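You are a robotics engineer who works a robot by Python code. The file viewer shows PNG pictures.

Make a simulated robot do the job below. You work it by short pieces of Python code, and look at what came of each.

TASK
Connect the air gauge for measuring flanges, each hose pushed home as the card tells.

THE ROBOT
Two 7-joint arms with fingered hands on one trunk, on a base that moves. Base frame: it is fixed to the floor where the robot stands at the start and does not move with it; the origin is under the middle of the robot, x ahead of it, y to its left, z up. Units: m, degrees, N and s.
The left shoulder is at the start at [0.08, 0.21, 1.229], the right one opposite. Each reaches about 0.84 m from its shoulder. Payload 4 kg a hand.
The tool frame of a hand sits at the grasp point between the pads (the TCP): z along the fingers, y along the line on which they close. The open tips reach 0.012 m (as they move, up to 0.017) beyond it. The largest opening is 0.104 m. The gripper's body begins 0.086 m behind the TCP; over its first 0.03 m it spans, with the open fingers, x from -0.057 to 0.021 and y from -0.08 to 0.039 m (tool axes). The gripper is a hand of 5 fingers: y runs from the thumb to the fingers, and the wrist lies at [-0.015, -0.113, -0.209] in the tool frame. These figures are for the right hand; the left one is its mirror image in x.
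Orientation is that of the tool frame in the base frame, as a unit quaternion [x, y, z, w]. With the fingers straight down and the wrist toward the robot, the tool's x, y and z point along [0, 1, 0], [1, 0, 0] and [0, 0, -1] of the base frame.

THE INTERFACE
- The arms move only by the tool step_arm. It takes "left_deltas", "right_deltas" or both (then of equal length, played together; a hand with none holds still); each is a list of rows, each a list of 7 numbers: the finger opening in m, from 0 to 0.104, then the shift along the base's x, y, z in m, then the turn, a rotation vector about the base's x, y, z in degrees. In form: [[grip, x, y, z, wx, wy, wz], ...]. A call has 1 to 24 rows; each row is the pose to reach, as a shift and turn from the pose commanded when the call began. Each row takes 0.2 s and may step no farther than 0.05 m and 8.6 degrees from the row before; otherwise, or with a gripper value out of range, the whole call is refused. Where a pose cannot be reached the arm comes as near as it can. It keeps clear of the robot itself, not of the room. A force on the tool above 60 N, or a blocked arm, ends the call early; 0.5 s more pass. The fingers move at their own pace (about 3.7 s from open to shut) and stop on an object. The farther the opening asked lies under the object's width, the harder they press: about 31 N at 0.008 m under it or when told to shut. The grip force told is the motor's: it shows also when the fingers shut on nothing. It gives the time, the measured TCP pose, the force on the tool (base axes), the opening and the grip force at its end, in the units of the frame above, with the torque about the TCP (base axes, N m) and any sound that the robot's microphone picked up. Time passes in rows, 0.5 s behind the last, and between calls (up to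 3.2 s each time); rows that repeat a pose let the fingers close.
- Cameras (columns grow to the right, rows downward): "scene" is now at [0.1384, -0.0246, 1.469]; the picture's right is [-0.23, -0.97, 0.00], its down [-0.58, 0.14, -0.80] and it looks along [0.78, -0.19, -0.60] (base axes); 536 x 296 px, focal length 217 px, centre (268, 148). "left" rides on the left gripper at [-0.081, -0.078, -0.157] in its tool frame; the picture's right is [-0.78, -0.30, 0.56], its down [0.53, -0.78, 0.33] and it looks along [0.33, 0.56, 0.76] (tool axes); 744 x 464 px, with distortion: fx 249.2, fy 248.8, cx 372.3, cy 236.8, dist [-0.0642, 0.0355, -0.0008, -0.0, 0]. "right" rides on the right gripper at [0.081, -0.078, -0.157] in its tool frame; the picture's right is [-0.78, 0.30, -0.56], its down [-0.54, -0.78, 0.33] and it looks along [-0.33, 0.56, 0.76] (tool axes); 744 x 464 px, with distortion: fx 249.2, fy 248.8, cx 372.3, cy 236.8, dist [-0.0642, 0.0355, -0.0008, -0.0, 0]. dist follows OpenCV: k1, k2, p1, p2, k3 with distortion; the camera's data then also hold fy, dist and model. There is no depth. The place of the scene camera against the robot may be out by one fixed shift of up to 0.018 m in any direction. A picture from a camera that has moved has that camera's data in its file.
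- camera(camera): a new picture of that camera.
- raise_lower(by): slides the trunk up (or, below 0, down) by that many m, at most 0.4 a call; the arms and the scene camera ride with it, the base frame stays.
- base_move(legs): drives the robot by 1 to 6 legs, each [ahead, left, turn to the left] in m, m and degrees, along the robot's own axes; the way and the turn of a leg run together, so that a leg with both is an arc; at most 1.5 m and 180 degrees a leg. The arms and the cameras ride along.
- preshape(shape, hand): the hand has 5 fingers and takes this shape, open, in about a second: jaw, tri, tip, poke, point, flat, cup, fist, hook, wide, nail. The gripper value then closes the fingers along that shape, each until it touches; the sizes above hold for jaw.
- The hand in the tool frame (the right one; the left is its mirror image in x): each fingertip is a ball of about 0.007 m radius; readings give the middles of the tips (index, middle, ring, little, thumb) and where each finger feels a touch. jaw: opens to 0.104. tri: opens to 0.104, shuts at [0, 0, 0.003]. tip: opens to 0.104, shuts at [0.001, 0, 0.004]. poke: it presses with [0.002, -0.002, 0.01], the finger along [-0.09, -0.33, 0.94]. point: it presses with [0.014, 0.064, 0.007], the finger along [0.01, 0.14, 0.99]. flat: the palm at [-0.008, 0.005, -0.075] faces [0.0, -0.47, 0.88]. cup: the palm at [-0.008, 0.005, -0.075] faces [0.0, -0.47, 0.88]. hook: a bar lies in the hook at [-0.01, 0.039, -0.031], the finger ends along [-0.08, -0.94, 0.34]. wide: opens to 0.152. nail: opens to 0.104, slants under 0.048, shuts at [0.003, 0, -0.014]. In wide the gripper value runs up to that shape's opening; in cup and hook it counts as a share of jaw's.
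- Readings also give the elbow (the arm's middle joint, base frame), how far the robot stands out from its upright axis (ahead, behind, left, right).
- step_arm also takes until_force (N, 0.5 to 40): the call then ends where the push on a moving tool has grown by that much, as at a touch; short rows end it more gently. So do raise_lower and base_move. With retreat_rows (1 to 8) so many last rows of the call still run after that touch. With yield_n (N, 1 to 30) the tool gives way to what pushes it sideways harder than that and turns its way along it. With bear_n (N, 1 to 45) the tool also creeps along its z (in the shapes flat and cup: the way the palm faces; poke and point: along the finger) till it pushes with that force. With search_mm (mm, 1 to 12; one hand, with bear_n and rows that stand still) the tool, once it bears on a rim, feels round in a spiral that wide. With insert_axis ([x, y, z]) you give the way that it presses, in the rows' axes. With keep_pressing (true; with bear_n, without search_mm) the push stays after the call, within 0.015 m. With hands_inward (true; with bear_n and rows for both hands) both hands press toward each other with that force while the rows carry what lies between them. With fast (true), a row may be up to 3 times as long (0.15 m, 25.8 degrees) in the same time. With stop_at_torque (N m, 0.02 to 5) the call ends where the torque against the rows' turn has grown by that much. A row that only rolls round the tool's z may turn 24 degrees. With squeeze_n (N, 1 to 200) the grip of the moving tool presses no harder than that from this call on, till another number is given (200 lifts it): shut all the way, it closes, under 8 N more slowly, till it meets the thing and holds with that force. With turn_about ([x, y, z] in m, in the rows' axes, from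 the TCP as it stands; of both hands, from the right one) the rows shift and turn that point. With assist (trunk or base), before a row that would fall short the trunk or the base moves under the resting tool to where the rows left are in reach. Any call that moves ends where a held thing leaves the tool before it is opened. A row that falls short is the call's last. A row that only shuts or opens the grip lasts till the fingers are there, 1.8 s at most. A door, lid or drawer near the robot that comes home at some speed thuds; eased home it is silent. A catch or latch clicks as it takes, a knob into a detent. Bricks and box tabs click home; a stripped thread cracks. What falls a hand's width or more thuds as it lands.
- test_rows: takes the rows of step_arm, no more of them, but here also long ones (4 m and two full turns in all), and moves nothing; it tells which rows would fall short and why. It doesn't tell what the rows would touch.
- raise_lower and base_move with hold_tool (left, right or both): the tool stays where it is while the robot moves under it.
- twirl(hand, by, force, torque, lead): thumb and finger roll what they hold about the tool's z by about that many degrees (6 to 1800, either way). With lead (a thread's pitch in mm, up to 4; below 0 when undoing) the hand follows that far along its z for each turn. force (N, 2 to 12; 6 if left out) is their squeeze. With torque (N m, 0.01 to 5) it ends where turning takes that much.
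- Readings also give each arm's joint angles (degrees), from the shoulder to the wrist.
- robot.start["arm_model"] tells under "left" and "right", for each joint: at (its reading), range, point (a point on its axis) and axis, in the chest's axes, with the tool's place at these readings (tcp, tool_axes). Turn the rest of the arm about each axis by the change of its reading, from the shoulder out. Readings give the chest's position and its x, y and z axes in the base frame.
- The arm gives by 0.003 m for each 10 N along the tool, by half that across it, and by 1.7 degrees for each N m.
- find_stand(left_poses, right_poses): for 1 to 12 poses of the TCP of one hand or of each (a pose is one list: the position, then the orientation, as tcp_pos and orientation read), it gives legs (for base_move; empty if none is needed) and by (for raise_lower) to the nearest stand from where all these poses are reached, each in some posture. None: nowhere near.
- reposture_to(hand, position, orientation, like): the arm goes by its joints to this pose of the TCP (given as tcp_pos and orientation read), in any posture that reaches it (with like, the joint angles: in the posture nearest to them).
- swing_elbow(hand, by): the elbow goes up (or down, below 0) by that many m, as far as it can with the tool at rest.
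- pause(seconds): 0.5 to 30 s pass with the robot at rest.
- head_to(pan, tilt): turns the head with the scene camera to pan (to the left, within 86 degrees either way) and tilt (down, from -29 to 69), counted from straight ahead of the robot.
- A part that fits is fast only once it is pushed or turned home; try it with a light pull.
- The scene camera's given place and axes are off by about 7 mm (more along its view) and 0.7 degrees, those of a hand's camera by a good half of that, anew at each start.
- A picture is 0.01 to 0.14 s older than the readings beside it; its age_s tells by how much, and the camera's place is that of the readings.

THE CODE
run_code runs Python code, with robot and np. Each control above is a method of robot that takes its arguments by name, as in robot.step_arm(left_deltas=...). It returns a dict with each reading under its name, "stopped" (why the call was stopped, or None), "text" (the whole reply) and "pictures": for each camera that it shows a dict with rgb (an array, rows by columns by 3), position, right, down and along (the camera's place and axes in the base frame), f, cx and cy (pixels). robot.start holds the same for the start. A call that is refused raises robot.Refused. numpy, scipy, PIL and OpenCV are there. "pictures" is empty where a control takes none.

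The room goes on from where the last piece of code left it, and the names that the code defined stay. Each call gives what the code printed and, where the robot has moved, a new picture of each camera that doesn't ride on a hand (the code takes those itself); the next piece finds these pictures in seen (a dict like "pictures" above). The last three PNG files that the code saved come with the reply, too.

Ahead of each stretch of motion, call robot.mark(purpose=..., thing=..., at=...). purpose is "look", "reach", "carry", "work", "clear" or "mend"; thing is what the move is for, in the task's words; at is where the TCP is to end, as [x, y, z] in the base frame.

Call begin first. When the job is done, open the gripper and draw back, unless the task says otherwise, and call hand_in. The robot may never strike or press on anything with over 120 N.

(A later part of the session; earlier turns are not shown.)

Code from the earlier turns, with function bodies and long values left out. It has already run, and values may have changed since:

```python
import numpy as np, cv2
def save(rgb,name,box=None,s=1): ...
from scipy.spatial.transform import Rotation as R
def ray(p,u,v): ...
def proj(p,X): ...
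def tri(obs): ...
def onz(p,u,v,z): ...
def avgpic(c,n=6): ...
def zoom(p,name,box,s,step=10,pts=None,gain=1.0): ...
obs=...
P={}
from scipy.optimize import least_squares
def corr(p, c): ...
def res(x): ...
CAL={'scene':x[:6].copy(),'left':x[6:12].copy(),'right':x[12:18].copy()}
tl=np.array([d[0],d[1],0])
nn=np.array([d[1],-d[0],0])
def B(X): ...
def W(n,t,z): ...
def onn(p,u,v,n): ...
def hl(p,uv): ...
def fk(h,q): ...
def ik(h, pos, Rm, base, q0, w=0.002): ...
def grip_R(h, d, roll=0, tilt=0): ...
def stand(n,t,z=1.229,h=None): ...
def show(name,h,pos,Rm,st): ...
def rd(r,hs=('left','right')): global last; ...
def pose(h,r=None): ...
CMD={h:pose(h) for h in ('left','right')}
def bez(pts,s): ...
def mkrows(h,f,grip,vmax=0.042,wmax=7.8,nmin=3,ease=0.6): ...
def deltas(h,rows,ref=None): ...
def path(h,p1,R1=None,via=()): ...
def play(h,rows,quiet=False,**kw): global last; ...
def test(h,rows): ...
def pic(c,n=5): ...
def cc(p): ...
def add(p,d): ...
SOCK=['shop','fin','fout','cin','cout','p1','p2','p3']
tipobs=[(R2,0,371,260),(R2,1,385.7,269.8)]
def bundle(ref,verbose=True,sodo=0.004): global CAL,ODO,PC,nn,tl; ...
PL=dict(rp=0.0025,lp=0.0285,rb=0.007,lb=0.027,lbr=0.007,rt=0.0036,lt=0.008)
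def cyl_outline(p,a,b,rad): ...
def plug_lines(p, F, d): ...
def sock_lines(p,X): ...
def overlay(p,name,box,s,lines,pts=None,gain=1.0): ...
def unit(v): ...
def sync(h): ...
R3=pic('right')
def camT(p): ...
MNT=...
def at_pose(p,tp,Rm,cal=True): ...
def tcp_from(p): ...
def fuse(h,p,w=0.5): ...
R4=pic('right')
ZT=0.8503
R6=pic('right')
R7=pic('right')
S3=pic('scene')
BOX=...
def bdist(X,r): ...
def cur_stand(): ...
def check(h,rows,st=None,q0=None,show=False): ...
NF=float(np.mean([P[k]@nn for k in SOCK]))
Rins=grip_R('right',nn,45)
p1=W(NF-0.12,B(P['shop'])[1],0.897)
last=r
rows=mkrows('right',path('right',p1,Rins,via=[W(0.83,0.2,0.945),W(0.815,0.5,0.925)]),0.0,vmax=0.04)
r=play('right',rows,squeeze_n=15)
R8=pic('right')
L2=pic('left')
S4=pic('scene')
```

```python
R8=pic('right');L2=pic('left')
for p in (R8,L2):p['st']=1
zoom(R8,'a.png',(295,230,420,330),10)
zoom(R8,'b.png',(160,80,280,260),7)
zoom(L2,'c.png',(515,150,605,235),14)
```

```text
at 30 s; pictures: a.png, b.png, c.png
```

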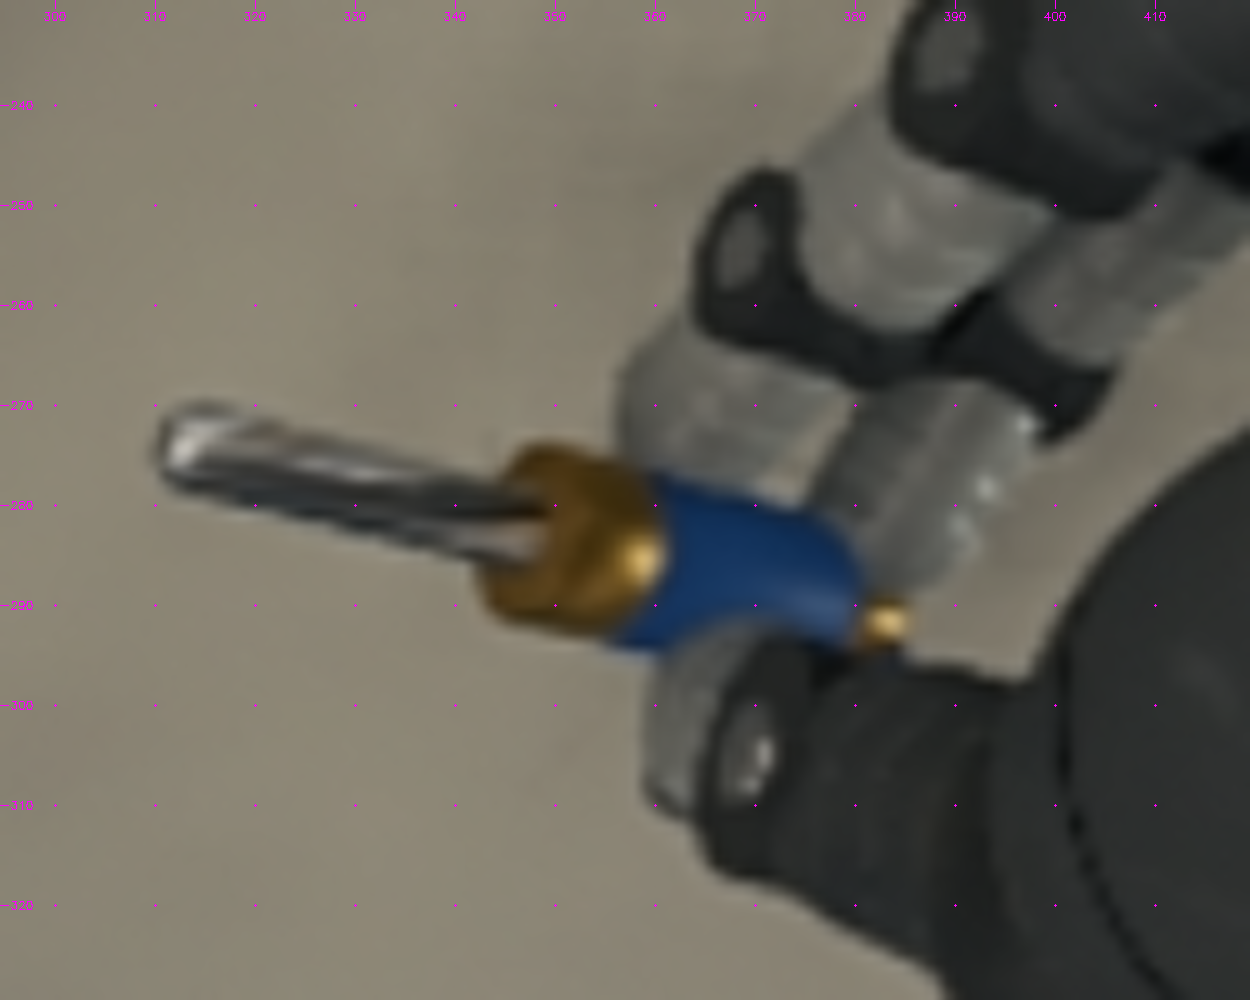

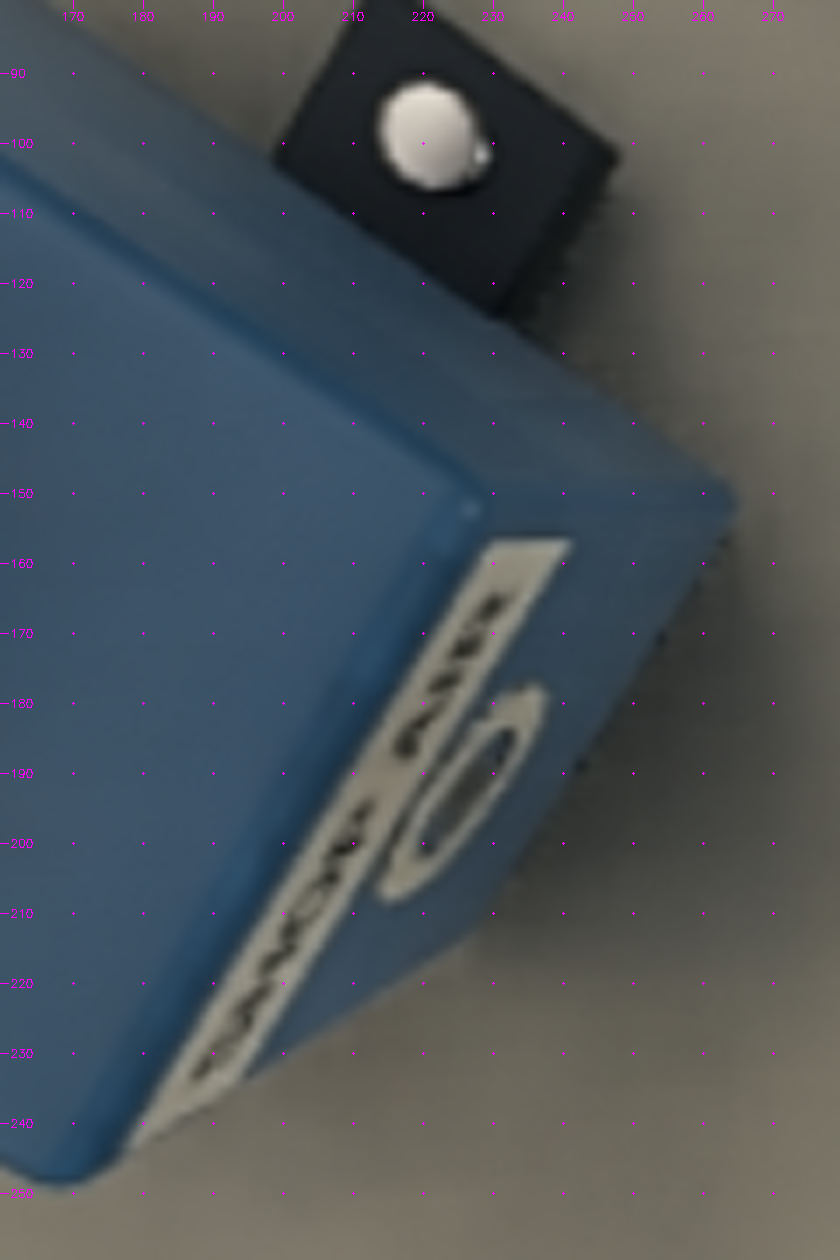

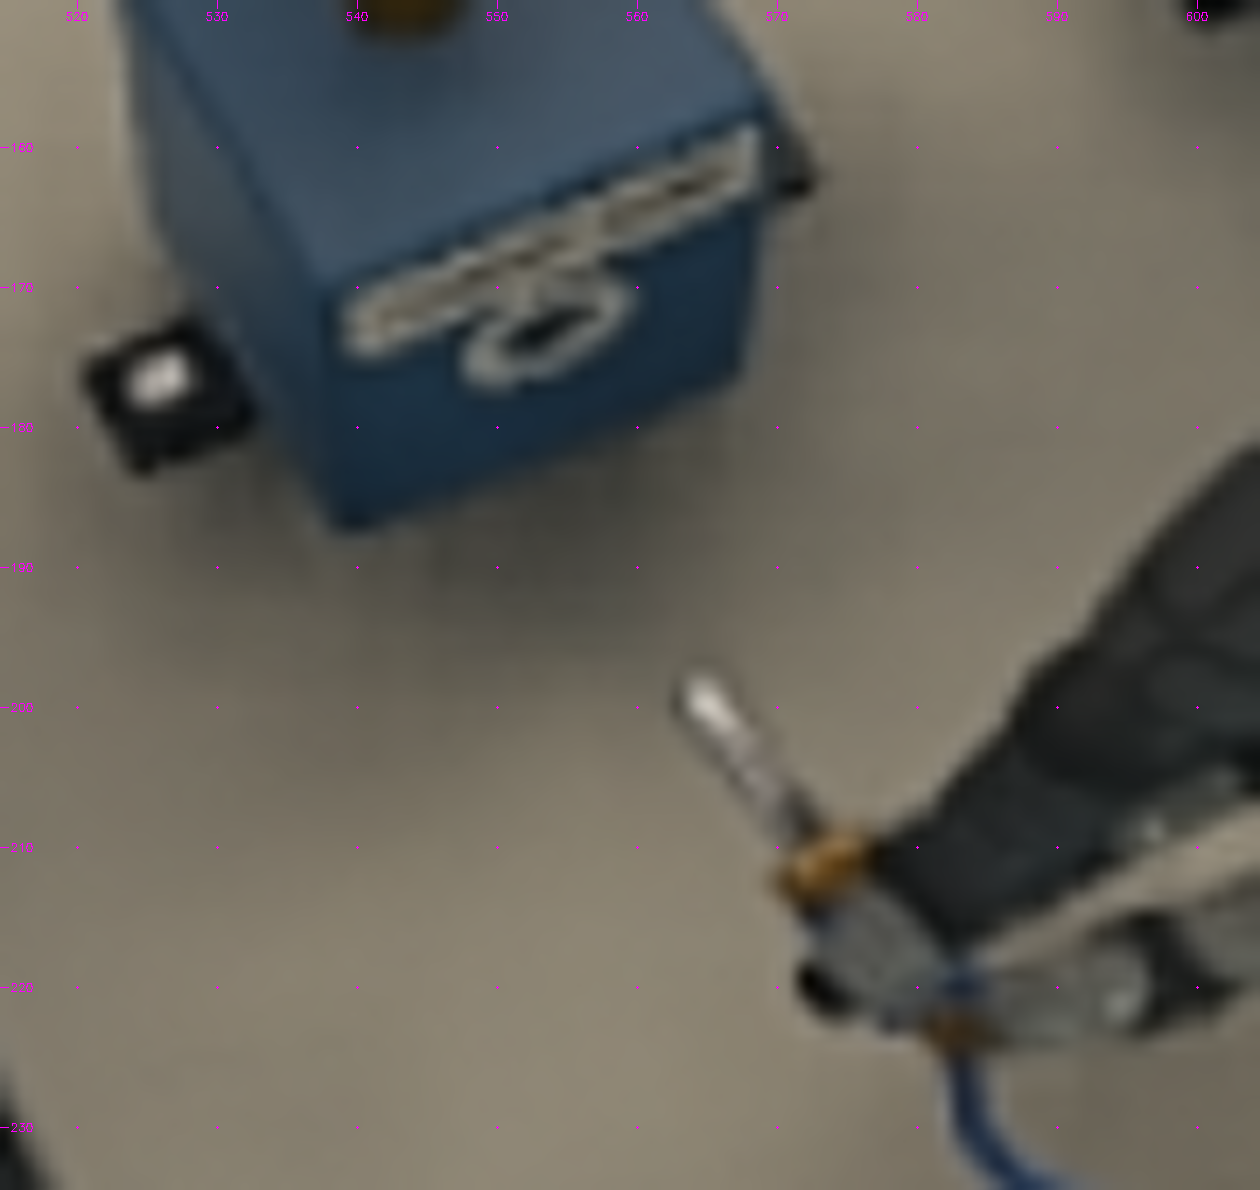

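```python
import inspect
add(R8,dict(shop=(225.4,192.7),sR=(220.7,98.8),h1tip=(314.3,274.3),h1back=(383,292)))
add(L2,dict(shop=(553.6,172.9),fL=(603.3,143.2),h1tip=(564.8,199.7),h1back=(583.2,224)))
add(R3,dict(b1tip=(313.3,261.3),b1back=(376.6,298),b2tip=(290,306.5),b2back=(362.5,341.5)))
add(R4,dict(b1tip=(320.3,253.8),b1back=(387.5,294),b2tip=(295.5,302),b2back=(374,340.5)))
tipobs+=[(R3,0,369,263.3),(R3,1,385,272)]
ZCON={k:ZT+0.0068 for k in ('b1tip','b1back','b2tip','b2back','r1tip','r1back')}
def bundle(ref,verbose=(),sodo=0.004):
    global CAL,nn,tl,NF
    pics=[]
    for o in obs.values():
        for p,_,_ in o:
            if not any(p is q for q in pics):pics.append(p)
    ks=[k for k in obs if len(obs[k])>1]
    for k in ks:
        if k not in P:P[k]=tri([(cc(p),u,v) for p,u,v in obs[k]])[0]
    sts=sorted({p['st'] for p in pics});npc=len(pics);o1=18;o2=o1+6*npc;o3=o2+3*len(sts)
    lists=[[(i,u,v,0.25 if k in SOCK else (0.6 if k[-3:] in('tip','ack') else 0.45)) for i,k in enumerate(ks) for q,u,v in obs[k] if q is p] for p in pics]
    lists=[np.array(l).reshape(-1,4) for l in lists]
    si=[ks.index(k) for k in SOCK];ti=[ks.index(k) for k in ks if k in('colcorner','p1bl','p1br','p3bl')]
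    base=[at_pose(p,*p['tcp'],cal=False) if 'tcp' in p else p for p in pics]
    cache={}
    def cam(x,j):
        p=pics[j];c=x[{'scene':0,'left':6,'right':12}[p['cam']]:][:6]+x[o1+6*j:o1+6*j+6]
        od=x[o2+3*sts.index(p['st']):][:3];key=(j,c.tobytes(),od.tobytes())
        if key in cache:return cache[key]
        q=corr(base[j],c);Rz=R.from_euler('z',od[2]).as_matrix()
        c0=np.array([*p.get('state',robot.start)['robot x, y, heading'][:2],0])
        q['position']=Rz@(q['position']-c0)+c0+[od[0],od[1],0]
        for a in('right','down','along'):q[a]=Rz@q[a]
        cache[key]=q;return q
    def res(x,det=False):
        r=[x[:3]/0.012,x[3:6]/np.radians(.5)]
        for o in (6,12): r+=[x[o:o+3]/0.003,x[o+3:o+6]/np.radians(.3)]
        pe=x[o1:o2].reshape(-1,6);r+=[pe[:,:3].ravel()/0.0007,pe[:,3:].ravel()/np.radians(.1)]
        for i,s_ in enumerate(sts):
            od=x[o2+3*i:o2+3*i+3];r.append(od/np.array([sodo,sodo,sodo])*(100 if s_==ref else 1))
        X=x[o3:].reshape(-1,3)
        for j,l in enumerate(lists):
            if len(l)==0:continue
            e=proj(cam(x,j),X[l[:,0].astype(int)])-l[:,1:3];r.append((e/l[:,3:]).ravel())
            if det:
                bad=[(ks[int(i)],ee.round(1)) for i,ee,sg in zip(l[:,0],e,l[:,3]) if np.abs(ee).max()>2.5*sg]
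                if bad:print(pics[j]['cam'],pics[j]['st'],bad)
        for p,i,u,v in tipobs:
            h=p['cam'];o={'left':6,'right':12}[h]
            e=proj(corr(at_pose(p,np.zeros(3),np.eye(3),False),x[o:o+6]),np.array(p['state'][h+'_fingertips'][i]))[0]-[u,v];r.append(e/1.3)
            if det:print('tip',i,e.round(1),end='; ')
        Sx=X[si];r.append((Sx[:,2]-Sx[:,2].mean())/0.0002)
        a=np.polyfit(Sx[:,1],Sx[:,0],1);r.append((Sx[:,0]-np.polyval(a,Sx[:,1]))/0.0003)
        r.append((X[ti,2]-X[ti,2].mean())/0.0005)
        r.append(np.array([X[ks.index(k),2]-z for k,z in ZCON.items()])/0.0015)
        return np.concatenate(r)
    x0=np.concatenate([CAL['scene'],CAL['left'],CAL['right'],np.zeros(o3-18)]+[P[k] for k in ks])
    s=least_squares(res,x0,loss='soft_l1',f_scale=2,x_scale=0.001,max_nfev=25,ftol=1e-5);x=s.x
    CAL={'scene':x[:6].copy(),'left':x[6:12].copy(),'right':x[12:18].copy()}
    sd=np.sqrt(np.diag(np.linalg.inv(s.jac.T@s.jac)))
    for i,k in enumerate(ks):P[k]=x[o3+3*i:o3+3*i+3].copy()
    for j,p in enumerate(pics):p['fit']=cam(x,j)
    Sk=np.array([P[k] for k in SOCK]);d=np.linalg.svd(Sk[:,:2]-Sk[:,:2].mean(0))[2][0];d*=np.sign(d[1])
    tl=np.array([d[0],d[1],0]);nn=np.array([d[1],-d[0],0]);NF=float((Sk@nn).mean())
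    res(x,True);print('\ncost',s.cost,'normal',np.degrees(np.arctan2(nn[1],nn[0])))
    for j,(k,c) in enumerate(CAL.items()):print(k,(c[:3]*1000).round(1),np.degrees(c[3:]).round(2),'sd',(sd[6*j:6*j+3]*1000).round(1))
    print('odo',x[o2:o3].reshape(-1,3)*[1000,1000,57.3])
    for i,k in enumerate(ks):
        if k in verbose or k in SOCK:print(k,P[k],B(P[k]),(sd[o3+3*i:o3+3*i+3]*1000).round(1))
fuse('right',R8,0.85)
bundle(1,('h1tip','h1back','colcorner','b1tip','b1back','y1tip','y1back'))
tp,Rm=CMD['right'];dd=unit(P['h1tip']-P['h1back'])
print('len',np.linalg.norm(P['h1tip']-P['h1back']),'dir bench',B(dd),'tool',Rm.T@dd,Rm.T@(P['h1tip']-tp),Rm.T@(P['h1back']-tp))
F=P['h1tip']-dd*(PL['lp']-0.002)
overlay(R8,'a.png',(295,230,420,330),10,plug_lines(R8['fit'],F,dd))
overlay(R8,'b.png',(190,150,280,240),12,sock_lines(R8['fit'],P['shop']))
overlay(L2,'c.png',(515,150,605,235),14,plug_lines(L2['fit'],F,dd)+sock_lines(L2['fit'],P['shop']))
```

```text
tip 0 [-0.8  0.1]; tip 1 [0.3 1.1]; tip 0 [-0.2 -1.1]; tip 1 [1.4 0. ]; 
cost 48.71404732970512 normal -12.279104690317387
scene [ 13.  -16.5   9.5] [ 0.38 -0.68 -0.05] sd [2.  3.2 1.6]
left [0.9 2.9 8.1] [-0.14 -0.04 -0.2 ] sd [1.9 2.1 2. ]
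right [-2.4 -2.1 -3.4] [ 0.16 -0.09 -0.14] sd [0.8 0.6 1.1]
odo [[-0.8141 -0.0772 -0.0575]
 [ 0.0001  0.      0.    ]]
shop [1.0697 0.4379 0.8959] [0.9521 0.6554 0.8959] [0.9 0.8 0.9]
fin [1.0365 0.2854 0.8959] [0.9521 0.4993 0.8959] [0.8 0.7 0.9]
fout [1.0223 0.219  0.8959] [0.9523 0.4314 0.8959] [0.7 0.7 0.9]
cin [0.9917 0.0802 0.8958] [0.952  0.2893 0.8958] [0.7 0.6 0.9]
cout [0.9774 0.0139 0.8958] [0.9521 0.2215 0.8958] [0.7 0.6 0.9]
p1 [ 0.9421 -0.1485  0.8958] [0.9522 0.0553 0.8958] [0.9 0.7 0.9]
p2 [ 0.9124 -0.285   0.8959] [ 0.9521 -0.0845  0.8959] [1.1 1.  0.9]
p3 [ 0.8826 -0.4219  0.8959] [ 0.9521 -0.2245  0.8959] [1.3 1.2 0.9]
y1tip [0.8147 0.1128 0.8576] [0.7721 0.2835 0.8576] [0.9 1.  1.6]
y1back [0.8134 0.1766 0.8587] [0.7572 0.3456 0.8587] [0.9 1.  1.5]
b1tip [ 0.8145 -0.1514  0.8566] [0.828  0.0253 0.8566] [0.9 0.8 1. ]
b1back [ 0.8175 -0.2159  0.8574] [ 0.8447 -0.0371  0.8574] [1.  1.  1.1]
colcorner [ 0.9726 -0.0134  0.8532] [0.9532 0.1937 0.8532] [1.  0.7 1.1]
h1tip [0.9986 0.4657 0.9085] [0.8767 0.6674 0.9085] [1.  1.1 1.8]
h1back [0.9395 0.4692 0.8936] [0.8182 0.6583 0.8936] [1.2 1.1 1.7]
len 0.06102581211993825 dir bench [0.958  0.1502 0.2445] tool [ 0.9567 -0.2836 -0.065 ] [ 0.0456 -0.0152  0.0016] [-0.0128  0.0021  0.0055]
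at 30 s; pictures: a.png, b.png, c.png
```

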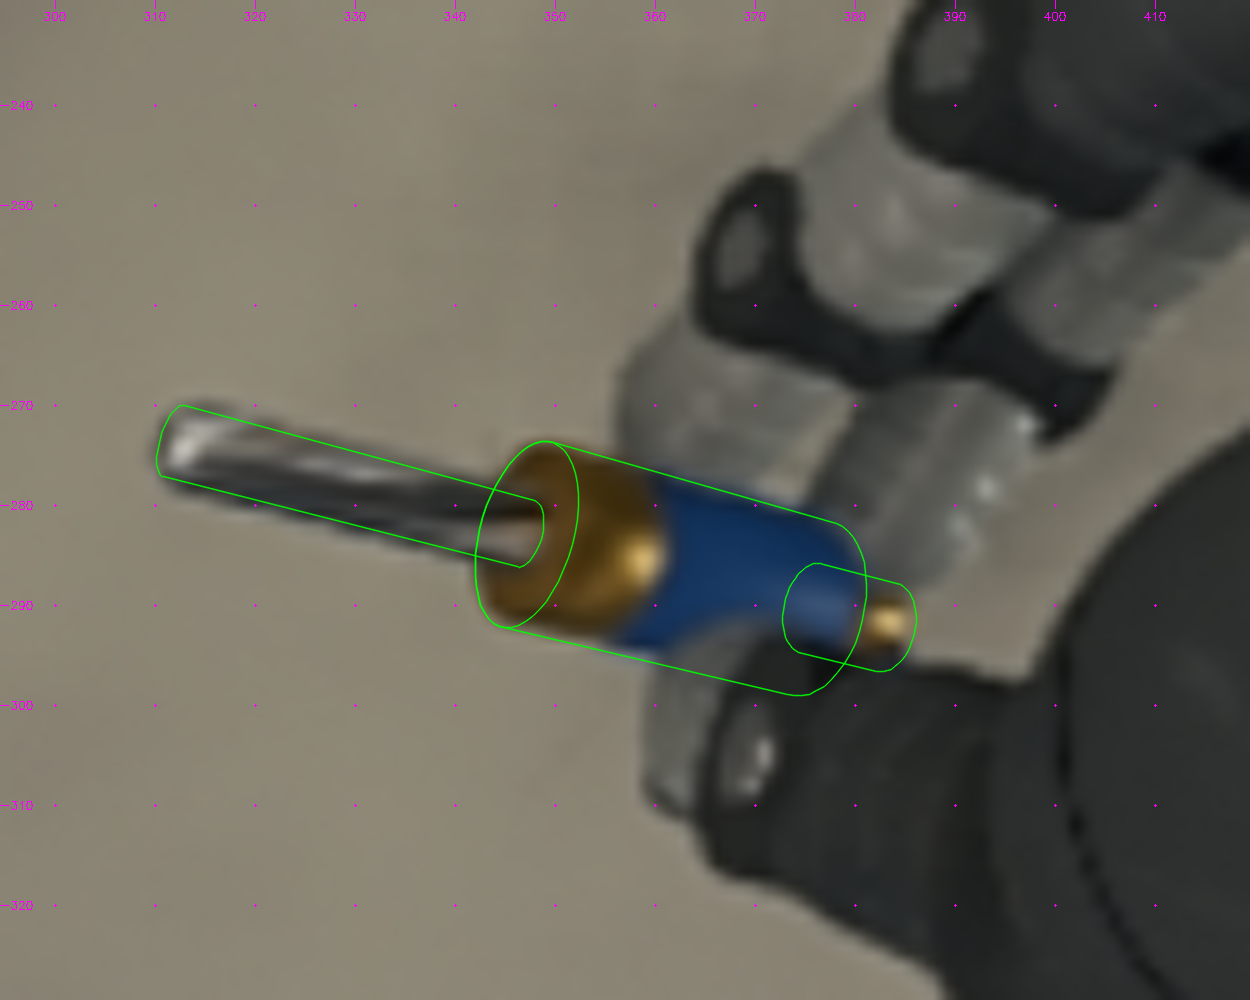

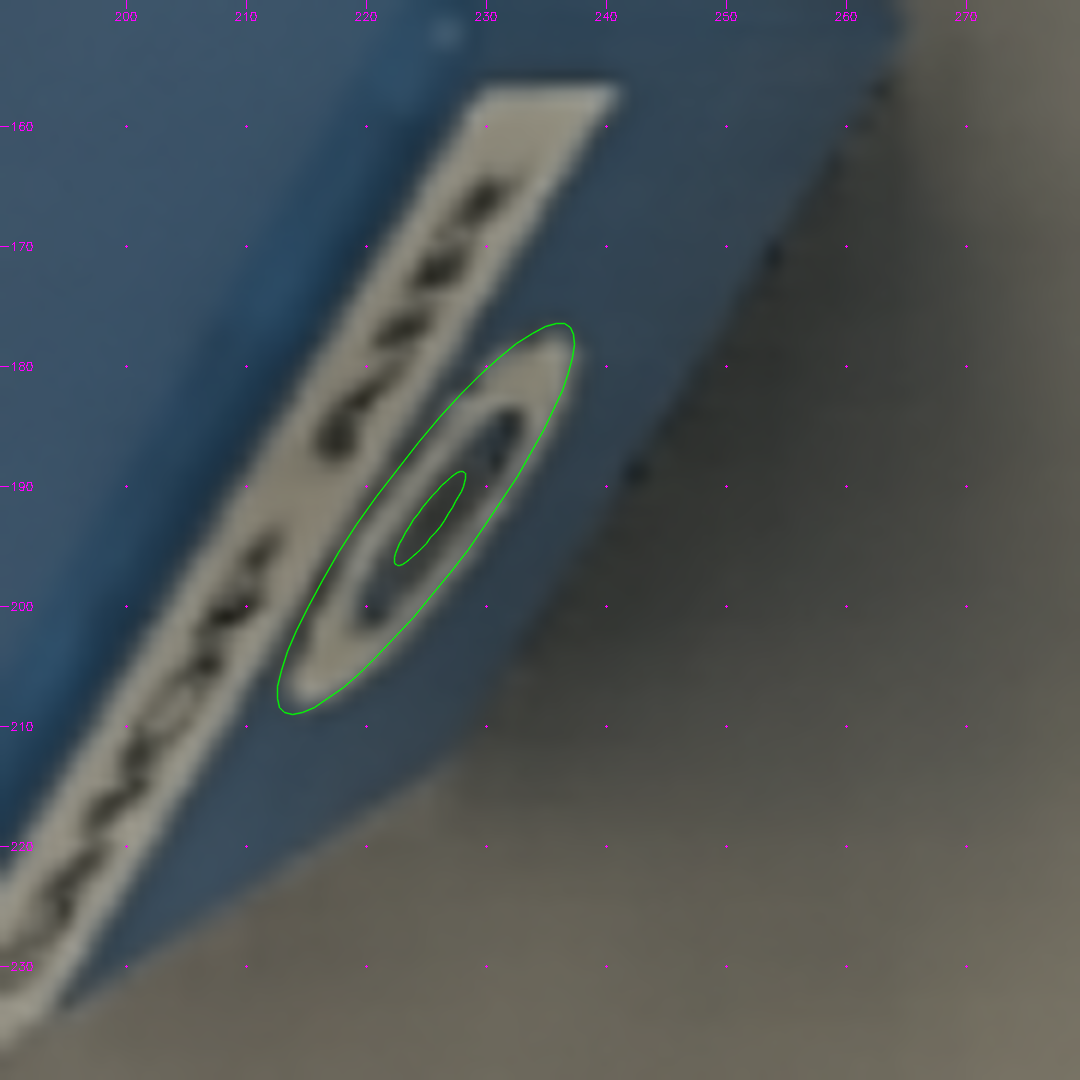

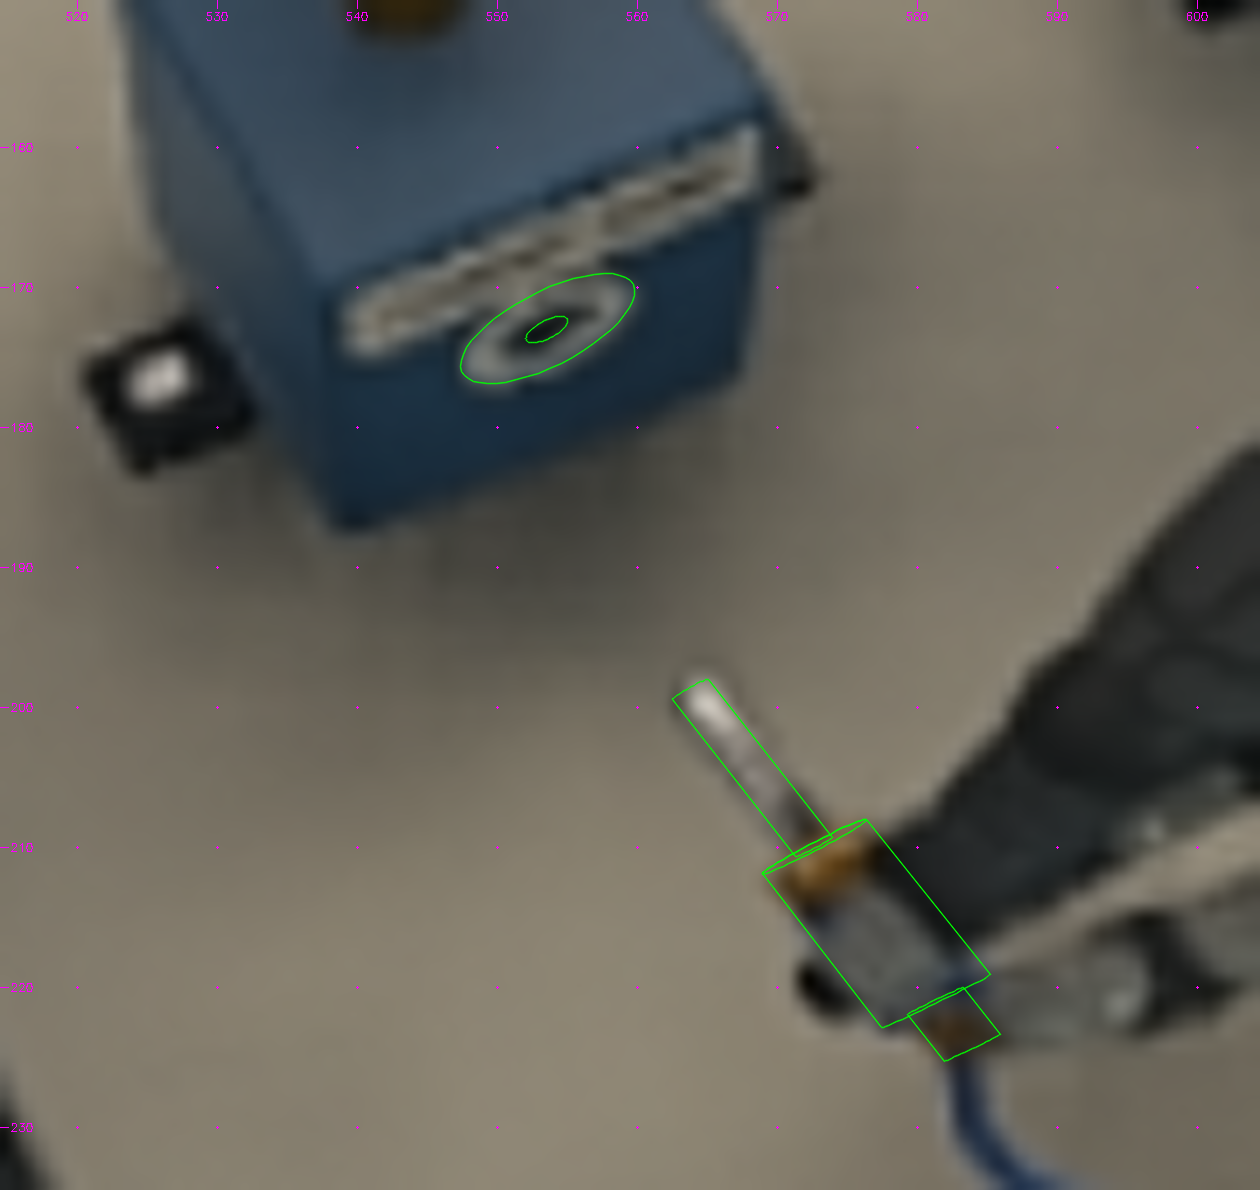

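```python
def align(Rm,dt,target):
    a=Rm@dt;ax=np.cross(a,target);an=np.arctan2(np.linalg.norm(ax),a@target)
    return R.from_rotvec(unit(ax)*an).as_matrix()@Rm
dt=Rm.T@dd;tipt=Rm.T@(P['h1tip']+dd*0.0025-tp)
for ro in (45,52,58):
    Ri=align(grip_R('right',nn,ro),dt,nn)
    pa=P['shop']-0.02*nn-Ri@tipt;pb=P['shop']+0.036*nn-Ri@tipt
    rows=mkrows('right',path('right',pa,Ri),0.0)+[(0,(pa+pb)/2,Ri),(0,pb,Ri)]
    check('right',rows);test('right',rows)
R9=pic('right');zoom(R9,'a.png',(295,230,420,330),10)
print(np.abs(R9['rgb']-R8['rgb'])[260:300,300:390].mean())
q=R8['fit']
for uv in [(600,262),(632,226),(740,247),(740,320)]:
    o,d_=ray(q,*uv);print([B(o+d_*(t-o@tl)/(d_@tl)) for t in (0.35,0.42,0.49)])
```

```text
{'cam': (np.float64(0.046), 'reg', 2), 'wrist': (np.float64(0.045), 'reg', 4), 'w6': (np.float64(0.045), 'reg', 4), 'fore': (np.float64(0.08), 'reg', 4), 'elbow': (np.float64(0.143), 'bench', 0), 'palm': (np.float64(0.032), 'pipe', 4), 'knuckle': (np.float64(0.033), 'shop', 4)} q [-25.  74. -22.   4.  37. -81. 136.] 0.005
5 rows; right hand would fall short: row 5 (row 5: joint 4 at its end (1 is at the shoulder); short by 0.005 m and 0.0 degrees; the last pose is in reach with the trunk moved by -0.05 m; with assist the robot looks for a place from which the rows are in reach)
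right fingertips at the last pose, as now bent (base frame): [[1.059, 0.431, 0.886], [1.041, 0.436, 0.891], [1.026, 0.401, 0.952], [1.016, 0.402, 0.961], [1.057, 0.446, 0.904]]
{'cam': (np.float64(0.028), 'reg', 2), 'wrist': (np.float64(0.031), 'reg', 4), 'w6': (np.float64(0.021), 'reg', 4), 'fore': (np.float64(0.067), 'reg', 4), 'elbow': (np.float64(0.138), 'bench', 0), 'palm': (np.float64(0.038), 'filter', 4), 'knuckle': (np.float64(0.036), 'shop', 4)} q [-22.  71. -20.   8.  40. -80. 132.] 0.0
5 rows; every row is in reach
right fingertips at the last pose, as now bent (base frame): [[1.059, 0.432, 0.885], [1.041, 0.437, 0.89], [1.025, 0.395, 0.946], [1.014, 0.395, 0.955], [1.056, 0.445, 0.905]]
{'cam': (np.float64(0.014), 'reg', 4), 'wrist': (np.float64(0.015), 'reg', 5), 'w6': (np.float64(-0.002), 'reg', 5), 'fore': (np.float64(0.058), 'reg', 5), 'elbow': (np.float64(0.133), 'bench', 0), 'palm': (np.float64(0.024), 'filter', 5), 'knuckle': (np.float64(0.036), 'filter', 5)} q [-19.  65. -18.  17.  43. -81. 130.] 0.0
6 rows; every row is in reach
right fingertips at the last pose, as now bent (base frame): [[1.059, 0.433, 0.884], [1.041, 0.437, 0.889], [1.024, 0.39, 0.941], [1.013, 0.389, 0.949], [1.056, 0.444, 0.905]]
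2.716759259259259
[array([0.0908, 0.35  , 0.5306]), array([0.3241, 0.42  , 0.6818]), array([0.5573, 0.49  , 0.8331])]
[array([0.3838, 0.35  , 0.7158]), array([0.5343, 0.42  , 0.8147]), array([0.6848, 0.49  , 0.9136])]
[array([0.3859, 0.35  , 0.8307]), array([0.5358, 0.42  , 0.8971]), array([0.6857, 0.49  , 0.9636])]
[array([0.0445, 0.35  , 0.7619]), array([0.2908, 0.42  , 0.8478]), array([0.5372, 0.49  , 0.9337])]
at 35 s; pictures: scene, a.png
```

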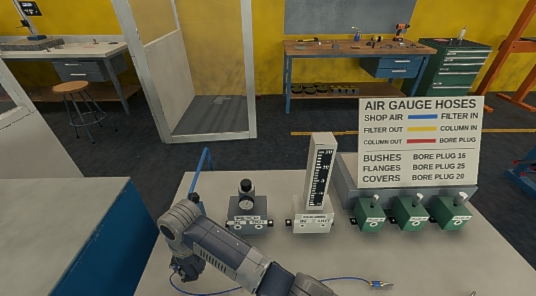

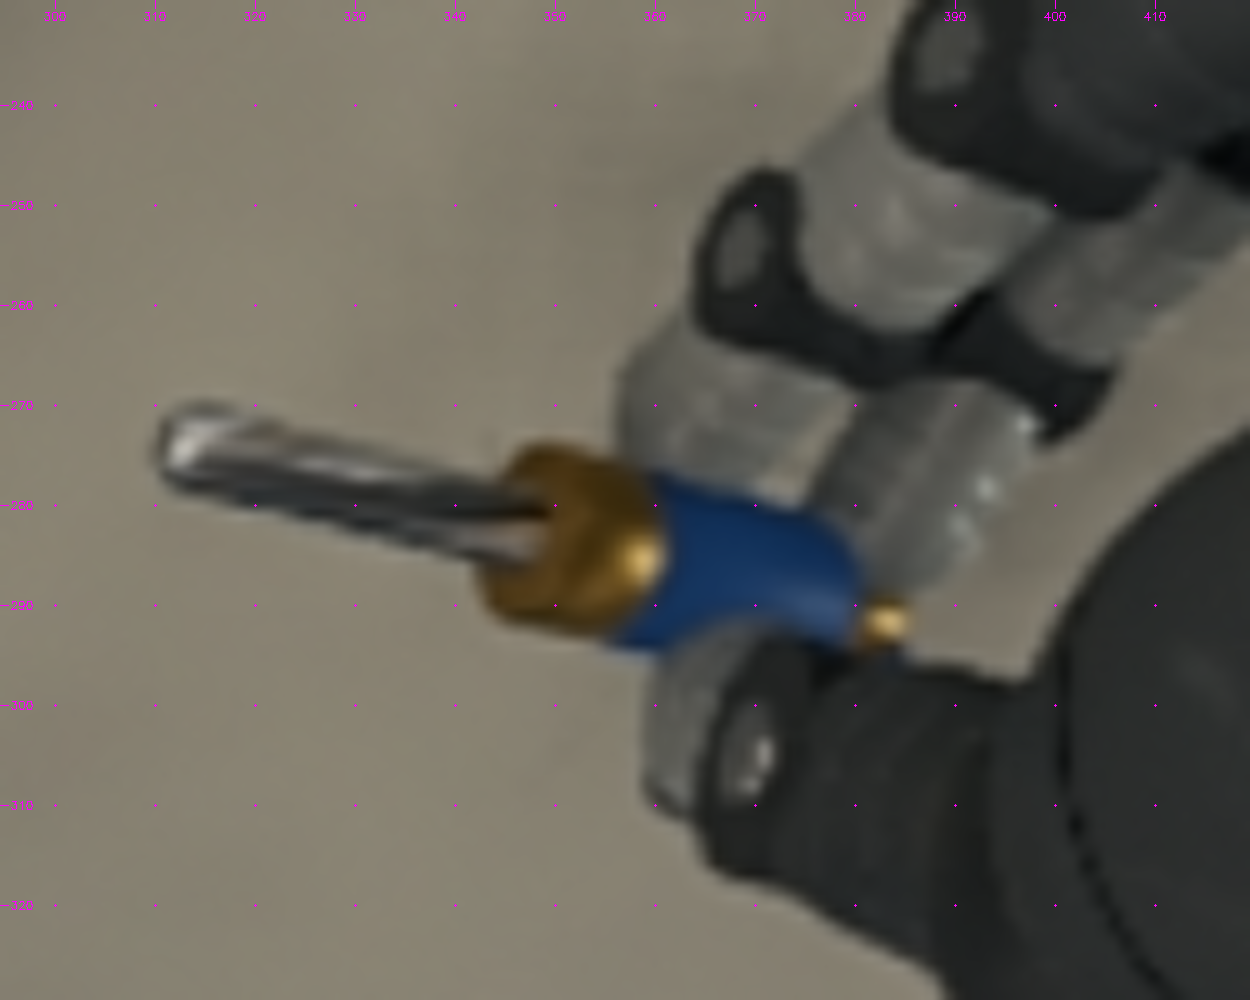

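```python
r=robot.base_move(legs=[[0.04,0,0]]);last=r;print(r['stopped'],r['robot x, y, heading'])
sync('right');sync('left')
R9=pic('right');R9['st']=2;fuse('right',R9,1.0);print(B(CMD['right'][0]))
Ri=align(grip_R('right',nn,44),dt,nn)
pa=P['shop']-0.015*nn-Ri@tipt
r=play('right',mkrows('right',path('right',pa,Ri),0.0,nmin=5),squeeze_n=200)
R10=pic('right');L3=pic('left')
for p in (R10,L3):p['st']=2
q=fuse('right',R10,0.6);tp,Rm=CMD['right']
F=tp+Rm@(tipt-dt*(PL['lp']+0.0005))
overlay(R10,'a.png',(270,215,420,330),9,plug_lines(q,F,Rm@dt)+sock_lines(q,P['shop']))
u,v=proj(cc(L3),P['shop'])[0]
overlay(L3,'c.png',(u-35,v-20,u+55,v+55),14,plug_lines(cc(L3),F,Rm@dt)+sock_lines(cc(L3),P['shop']))
```

```text
None [0.4975, 0.3235, -0.7]
[0.8701 0.6637 0.8996]
stopped: None
time: 42.2
right_tcp_pos: [1.0048, 0.4491, 0.8987]
right_orientation: [0.899, -0.218, -0.043, -0.378]
right_force: [-0.2, -0.1, 0.2]
right_torque: [-0.01, 0.04, 0.01]
right_opening: 0.0032
right_gripper_force: 21.8
right_shape: tri
right_fingertips: [[0.0075, 0.0093, 0.0046], [-0.0099, 0.0106, 0.004], [-0.0243, -0.0038, -0.0649], [-0.0369, -0.0054, -0.0703], [-0.0013, -0.0116, 0.0029]]
right_touch: [[0.0057, 0.0061, 0.0059], [-0.0077, 0.0052, 0.0054], -, -, [-0.0009, -0.0065, 0.005]]
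right_joint angles: [-22.0, 53.4, -23.9, 45.9, 34.3, -97.8, 152.8]
right_elbow: [0.7884, 0.1859, 1.0748]
right joints allow a turn about the tool's z of: [40.0, -360.0]
trunk travel left (down, up): [-0.643, 0.197]
robot x, y, heading: [0.4973, 0.3236, -0.7]
stands out: [0.58, 0.27, 0.563, 0.292]
chest position: [0.4996, 0.3251, 1.2685]
chest axes: [[0.9999, -0.012, -0.0024], [0.012, 0.9999, -0.0018], [0.0025, 0.0017, 1.0]]
head pan, tilt: [-13.4, 36.6]
bench tcp [0.8863 0.6525 0.8987] err to cmd [-0.0665  1.6111  0.5987] [ 0.0325 -0.1218 -0.0477] F bench [-0.1742 -0.1402  0.2   ]
at 44 s; pictures: scene, a.png, c.png
```

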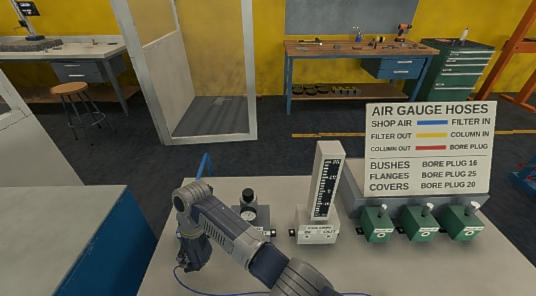

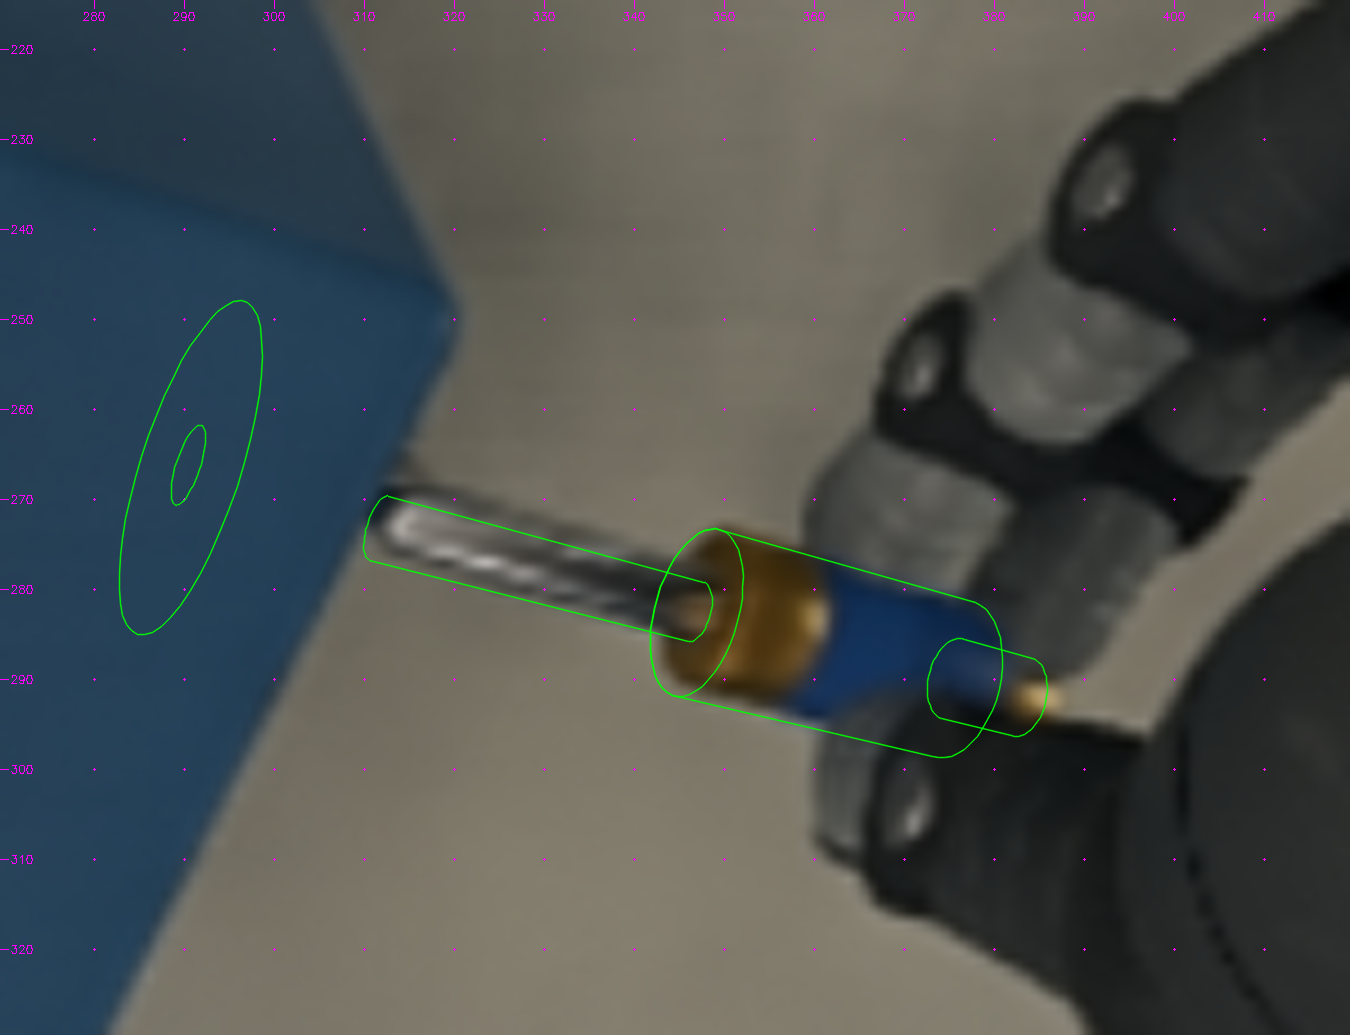

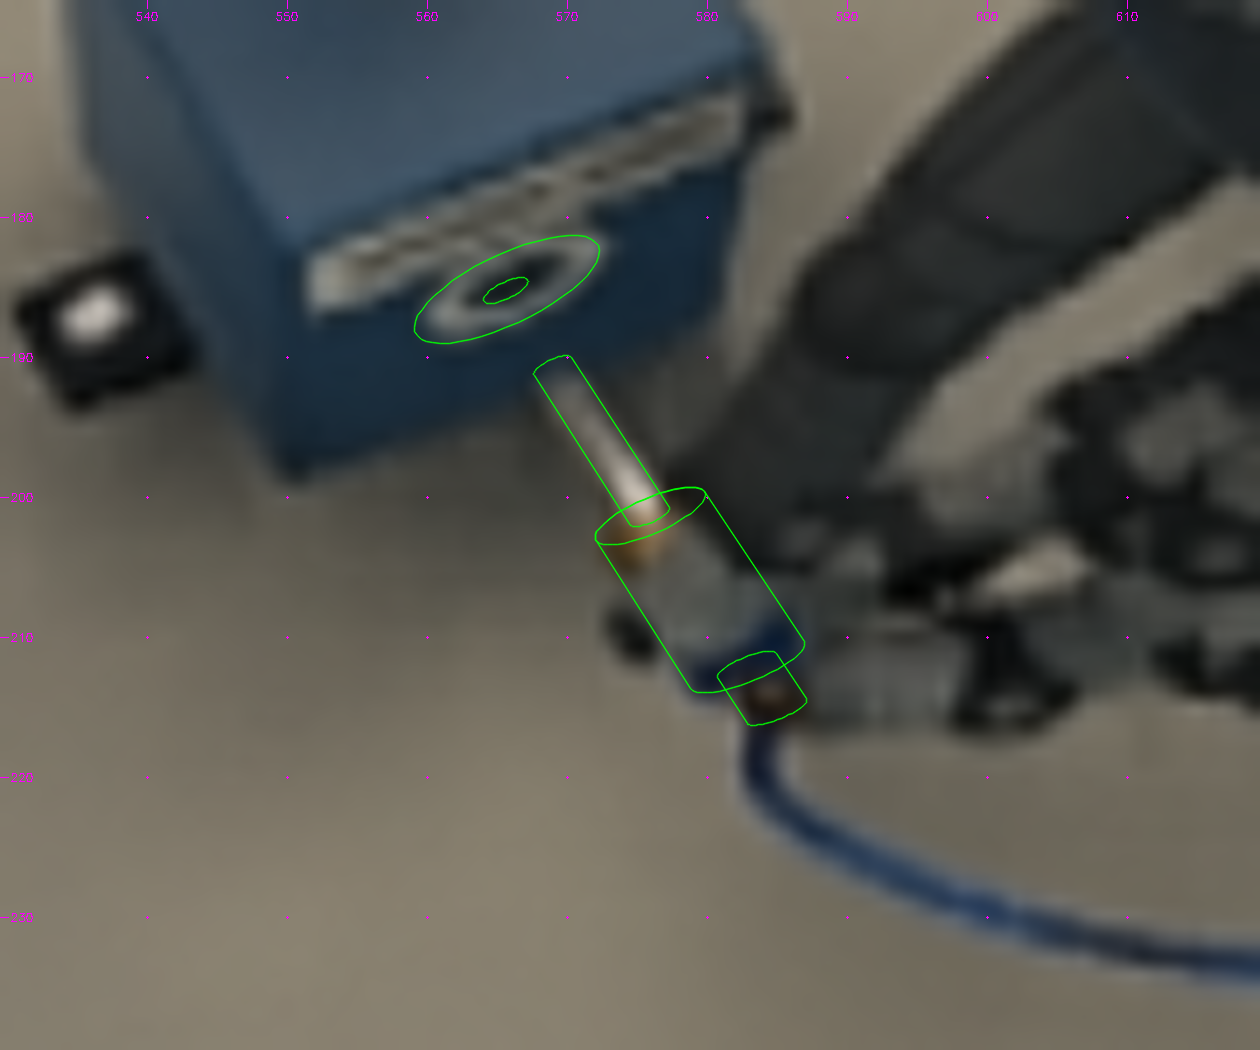

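```python
tipt=tipt+np.array([-0.0002,0.0007,-0.0003])
def tipB(h): tp,Rm=pose(h);return B(tp+Rm@tipt)
print('tip now',B(CMD['right'][0]+CMD['right'][1]@tipt)-B(P['shop']))
pb=P['shop']+0.024*nn-Ri@tipt
robot.mark(purpose='work',thing='blue hose into SHOP AIR',at=[float(v) for v in P['shop']+0.029*nn-Ri@tipt])
rows=[(0.0,P['shop']+s*nn-Ri@tipt,Ri) for s in (-0.011,-0.007,-0.004,-0.002,0,0.002,0.004,0.006,0.009,0.012,0.015,0.018,0.021,0.024)]
r=play('right',rows,until_force=4)
print('tip rel socket',tipB('right')-B(P['shop']))
def look2(sock,h='right',o='left'):
    a=pic(h);b=pic(o);q=at_pose(a,*pose(h));tp,Rm=pose(h);F=tp+Rm@(tipt-dt*(PL['lp']+0.0005))
    box=(270,215,420,330) if h=='right' else (324,215,474,330)
    overlay(a,'a.png',box,9,plug_lines(q,F,Rm@dt)+sock_lines(q,P[sock]))
    u,v=proj(cc(b),P[sock])[0]
    overlay(b,'c.png',(u-35,v-25,u+55,v+50),14,[],gain=1.5)
    return a,b
R11,L4=look2('shop')
```

```text
tip now [-0.0151 -0.0002  0.0006]
stopped: stopped in row 9 (right hand): the force on the tool changed by as much as was asked; the commanded pose now lies on the row's line, as far along as the tool got
time: 46.1
right_tcp_pos: [1.0223, 0.4444, 0.8985]
right_orientation: [0.899, -0.218, -0.043, -0.378]
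right_force: [0.0, -0.8, 0.4]
right_torque: [0.03, 0.01, 0.01]
right_opening: 0.002
right_gripper_force: 29.9
right_shape: tri
right_fingertips: [[0.009, 0.0093, 0.0049], [-0.0099, 0.0106, 0.004], [-0.0243, -0.0038, -0.0649], [-0.0369, -0.0054, -0.0703], [-0.0016, -0.0092, 0.0027]]
right_touch: [[0.0079, 0.0048, 0.0057], [-0.0099, 0.0067, 0.0073], -, -, [-0.0005, -0.0048, 0.0048]]
right_joint angles: [-22.0, 56.2, -23.4, 40.6, 34.4, -96.2, 150.1]
right_elbow: [0.7993, 0.1911, 1.0848]
right joints allow a turn about the tool's z of: [40.0, -250.0]
trunk travel left (down, up): [-0.644, 0.196]
robot x, y, heading: [0.4974, 0.3236, -0.7]
stands out: [0.596, 0.27, 0.563, 0.292]
chest position: [0.4997, 0.325, 1.2685]
chest axes: [[0.9999, -0.0121, -0.0026], [0.0121, 0.9999, -0.0017], [0.0026, 0.0017, 1.0]]
head pan, tilt: [-13.4, 36.6]
stopped in row 9 (right hand): the force on the tool changed by as much as was asked; the commanded pose now lies on the row's line, as far along as the tool got
bench tcp [0.9044 0.6517 0.8985] err to cmd [0. 0. 0.] [0. 0. 0.] F bench [ 0.1701 -0.7817  0.4   ]
tip rel socket [ 0.0023 -0.      0.0003]
at 48 s; pictures: scene, a.png, c.png
```

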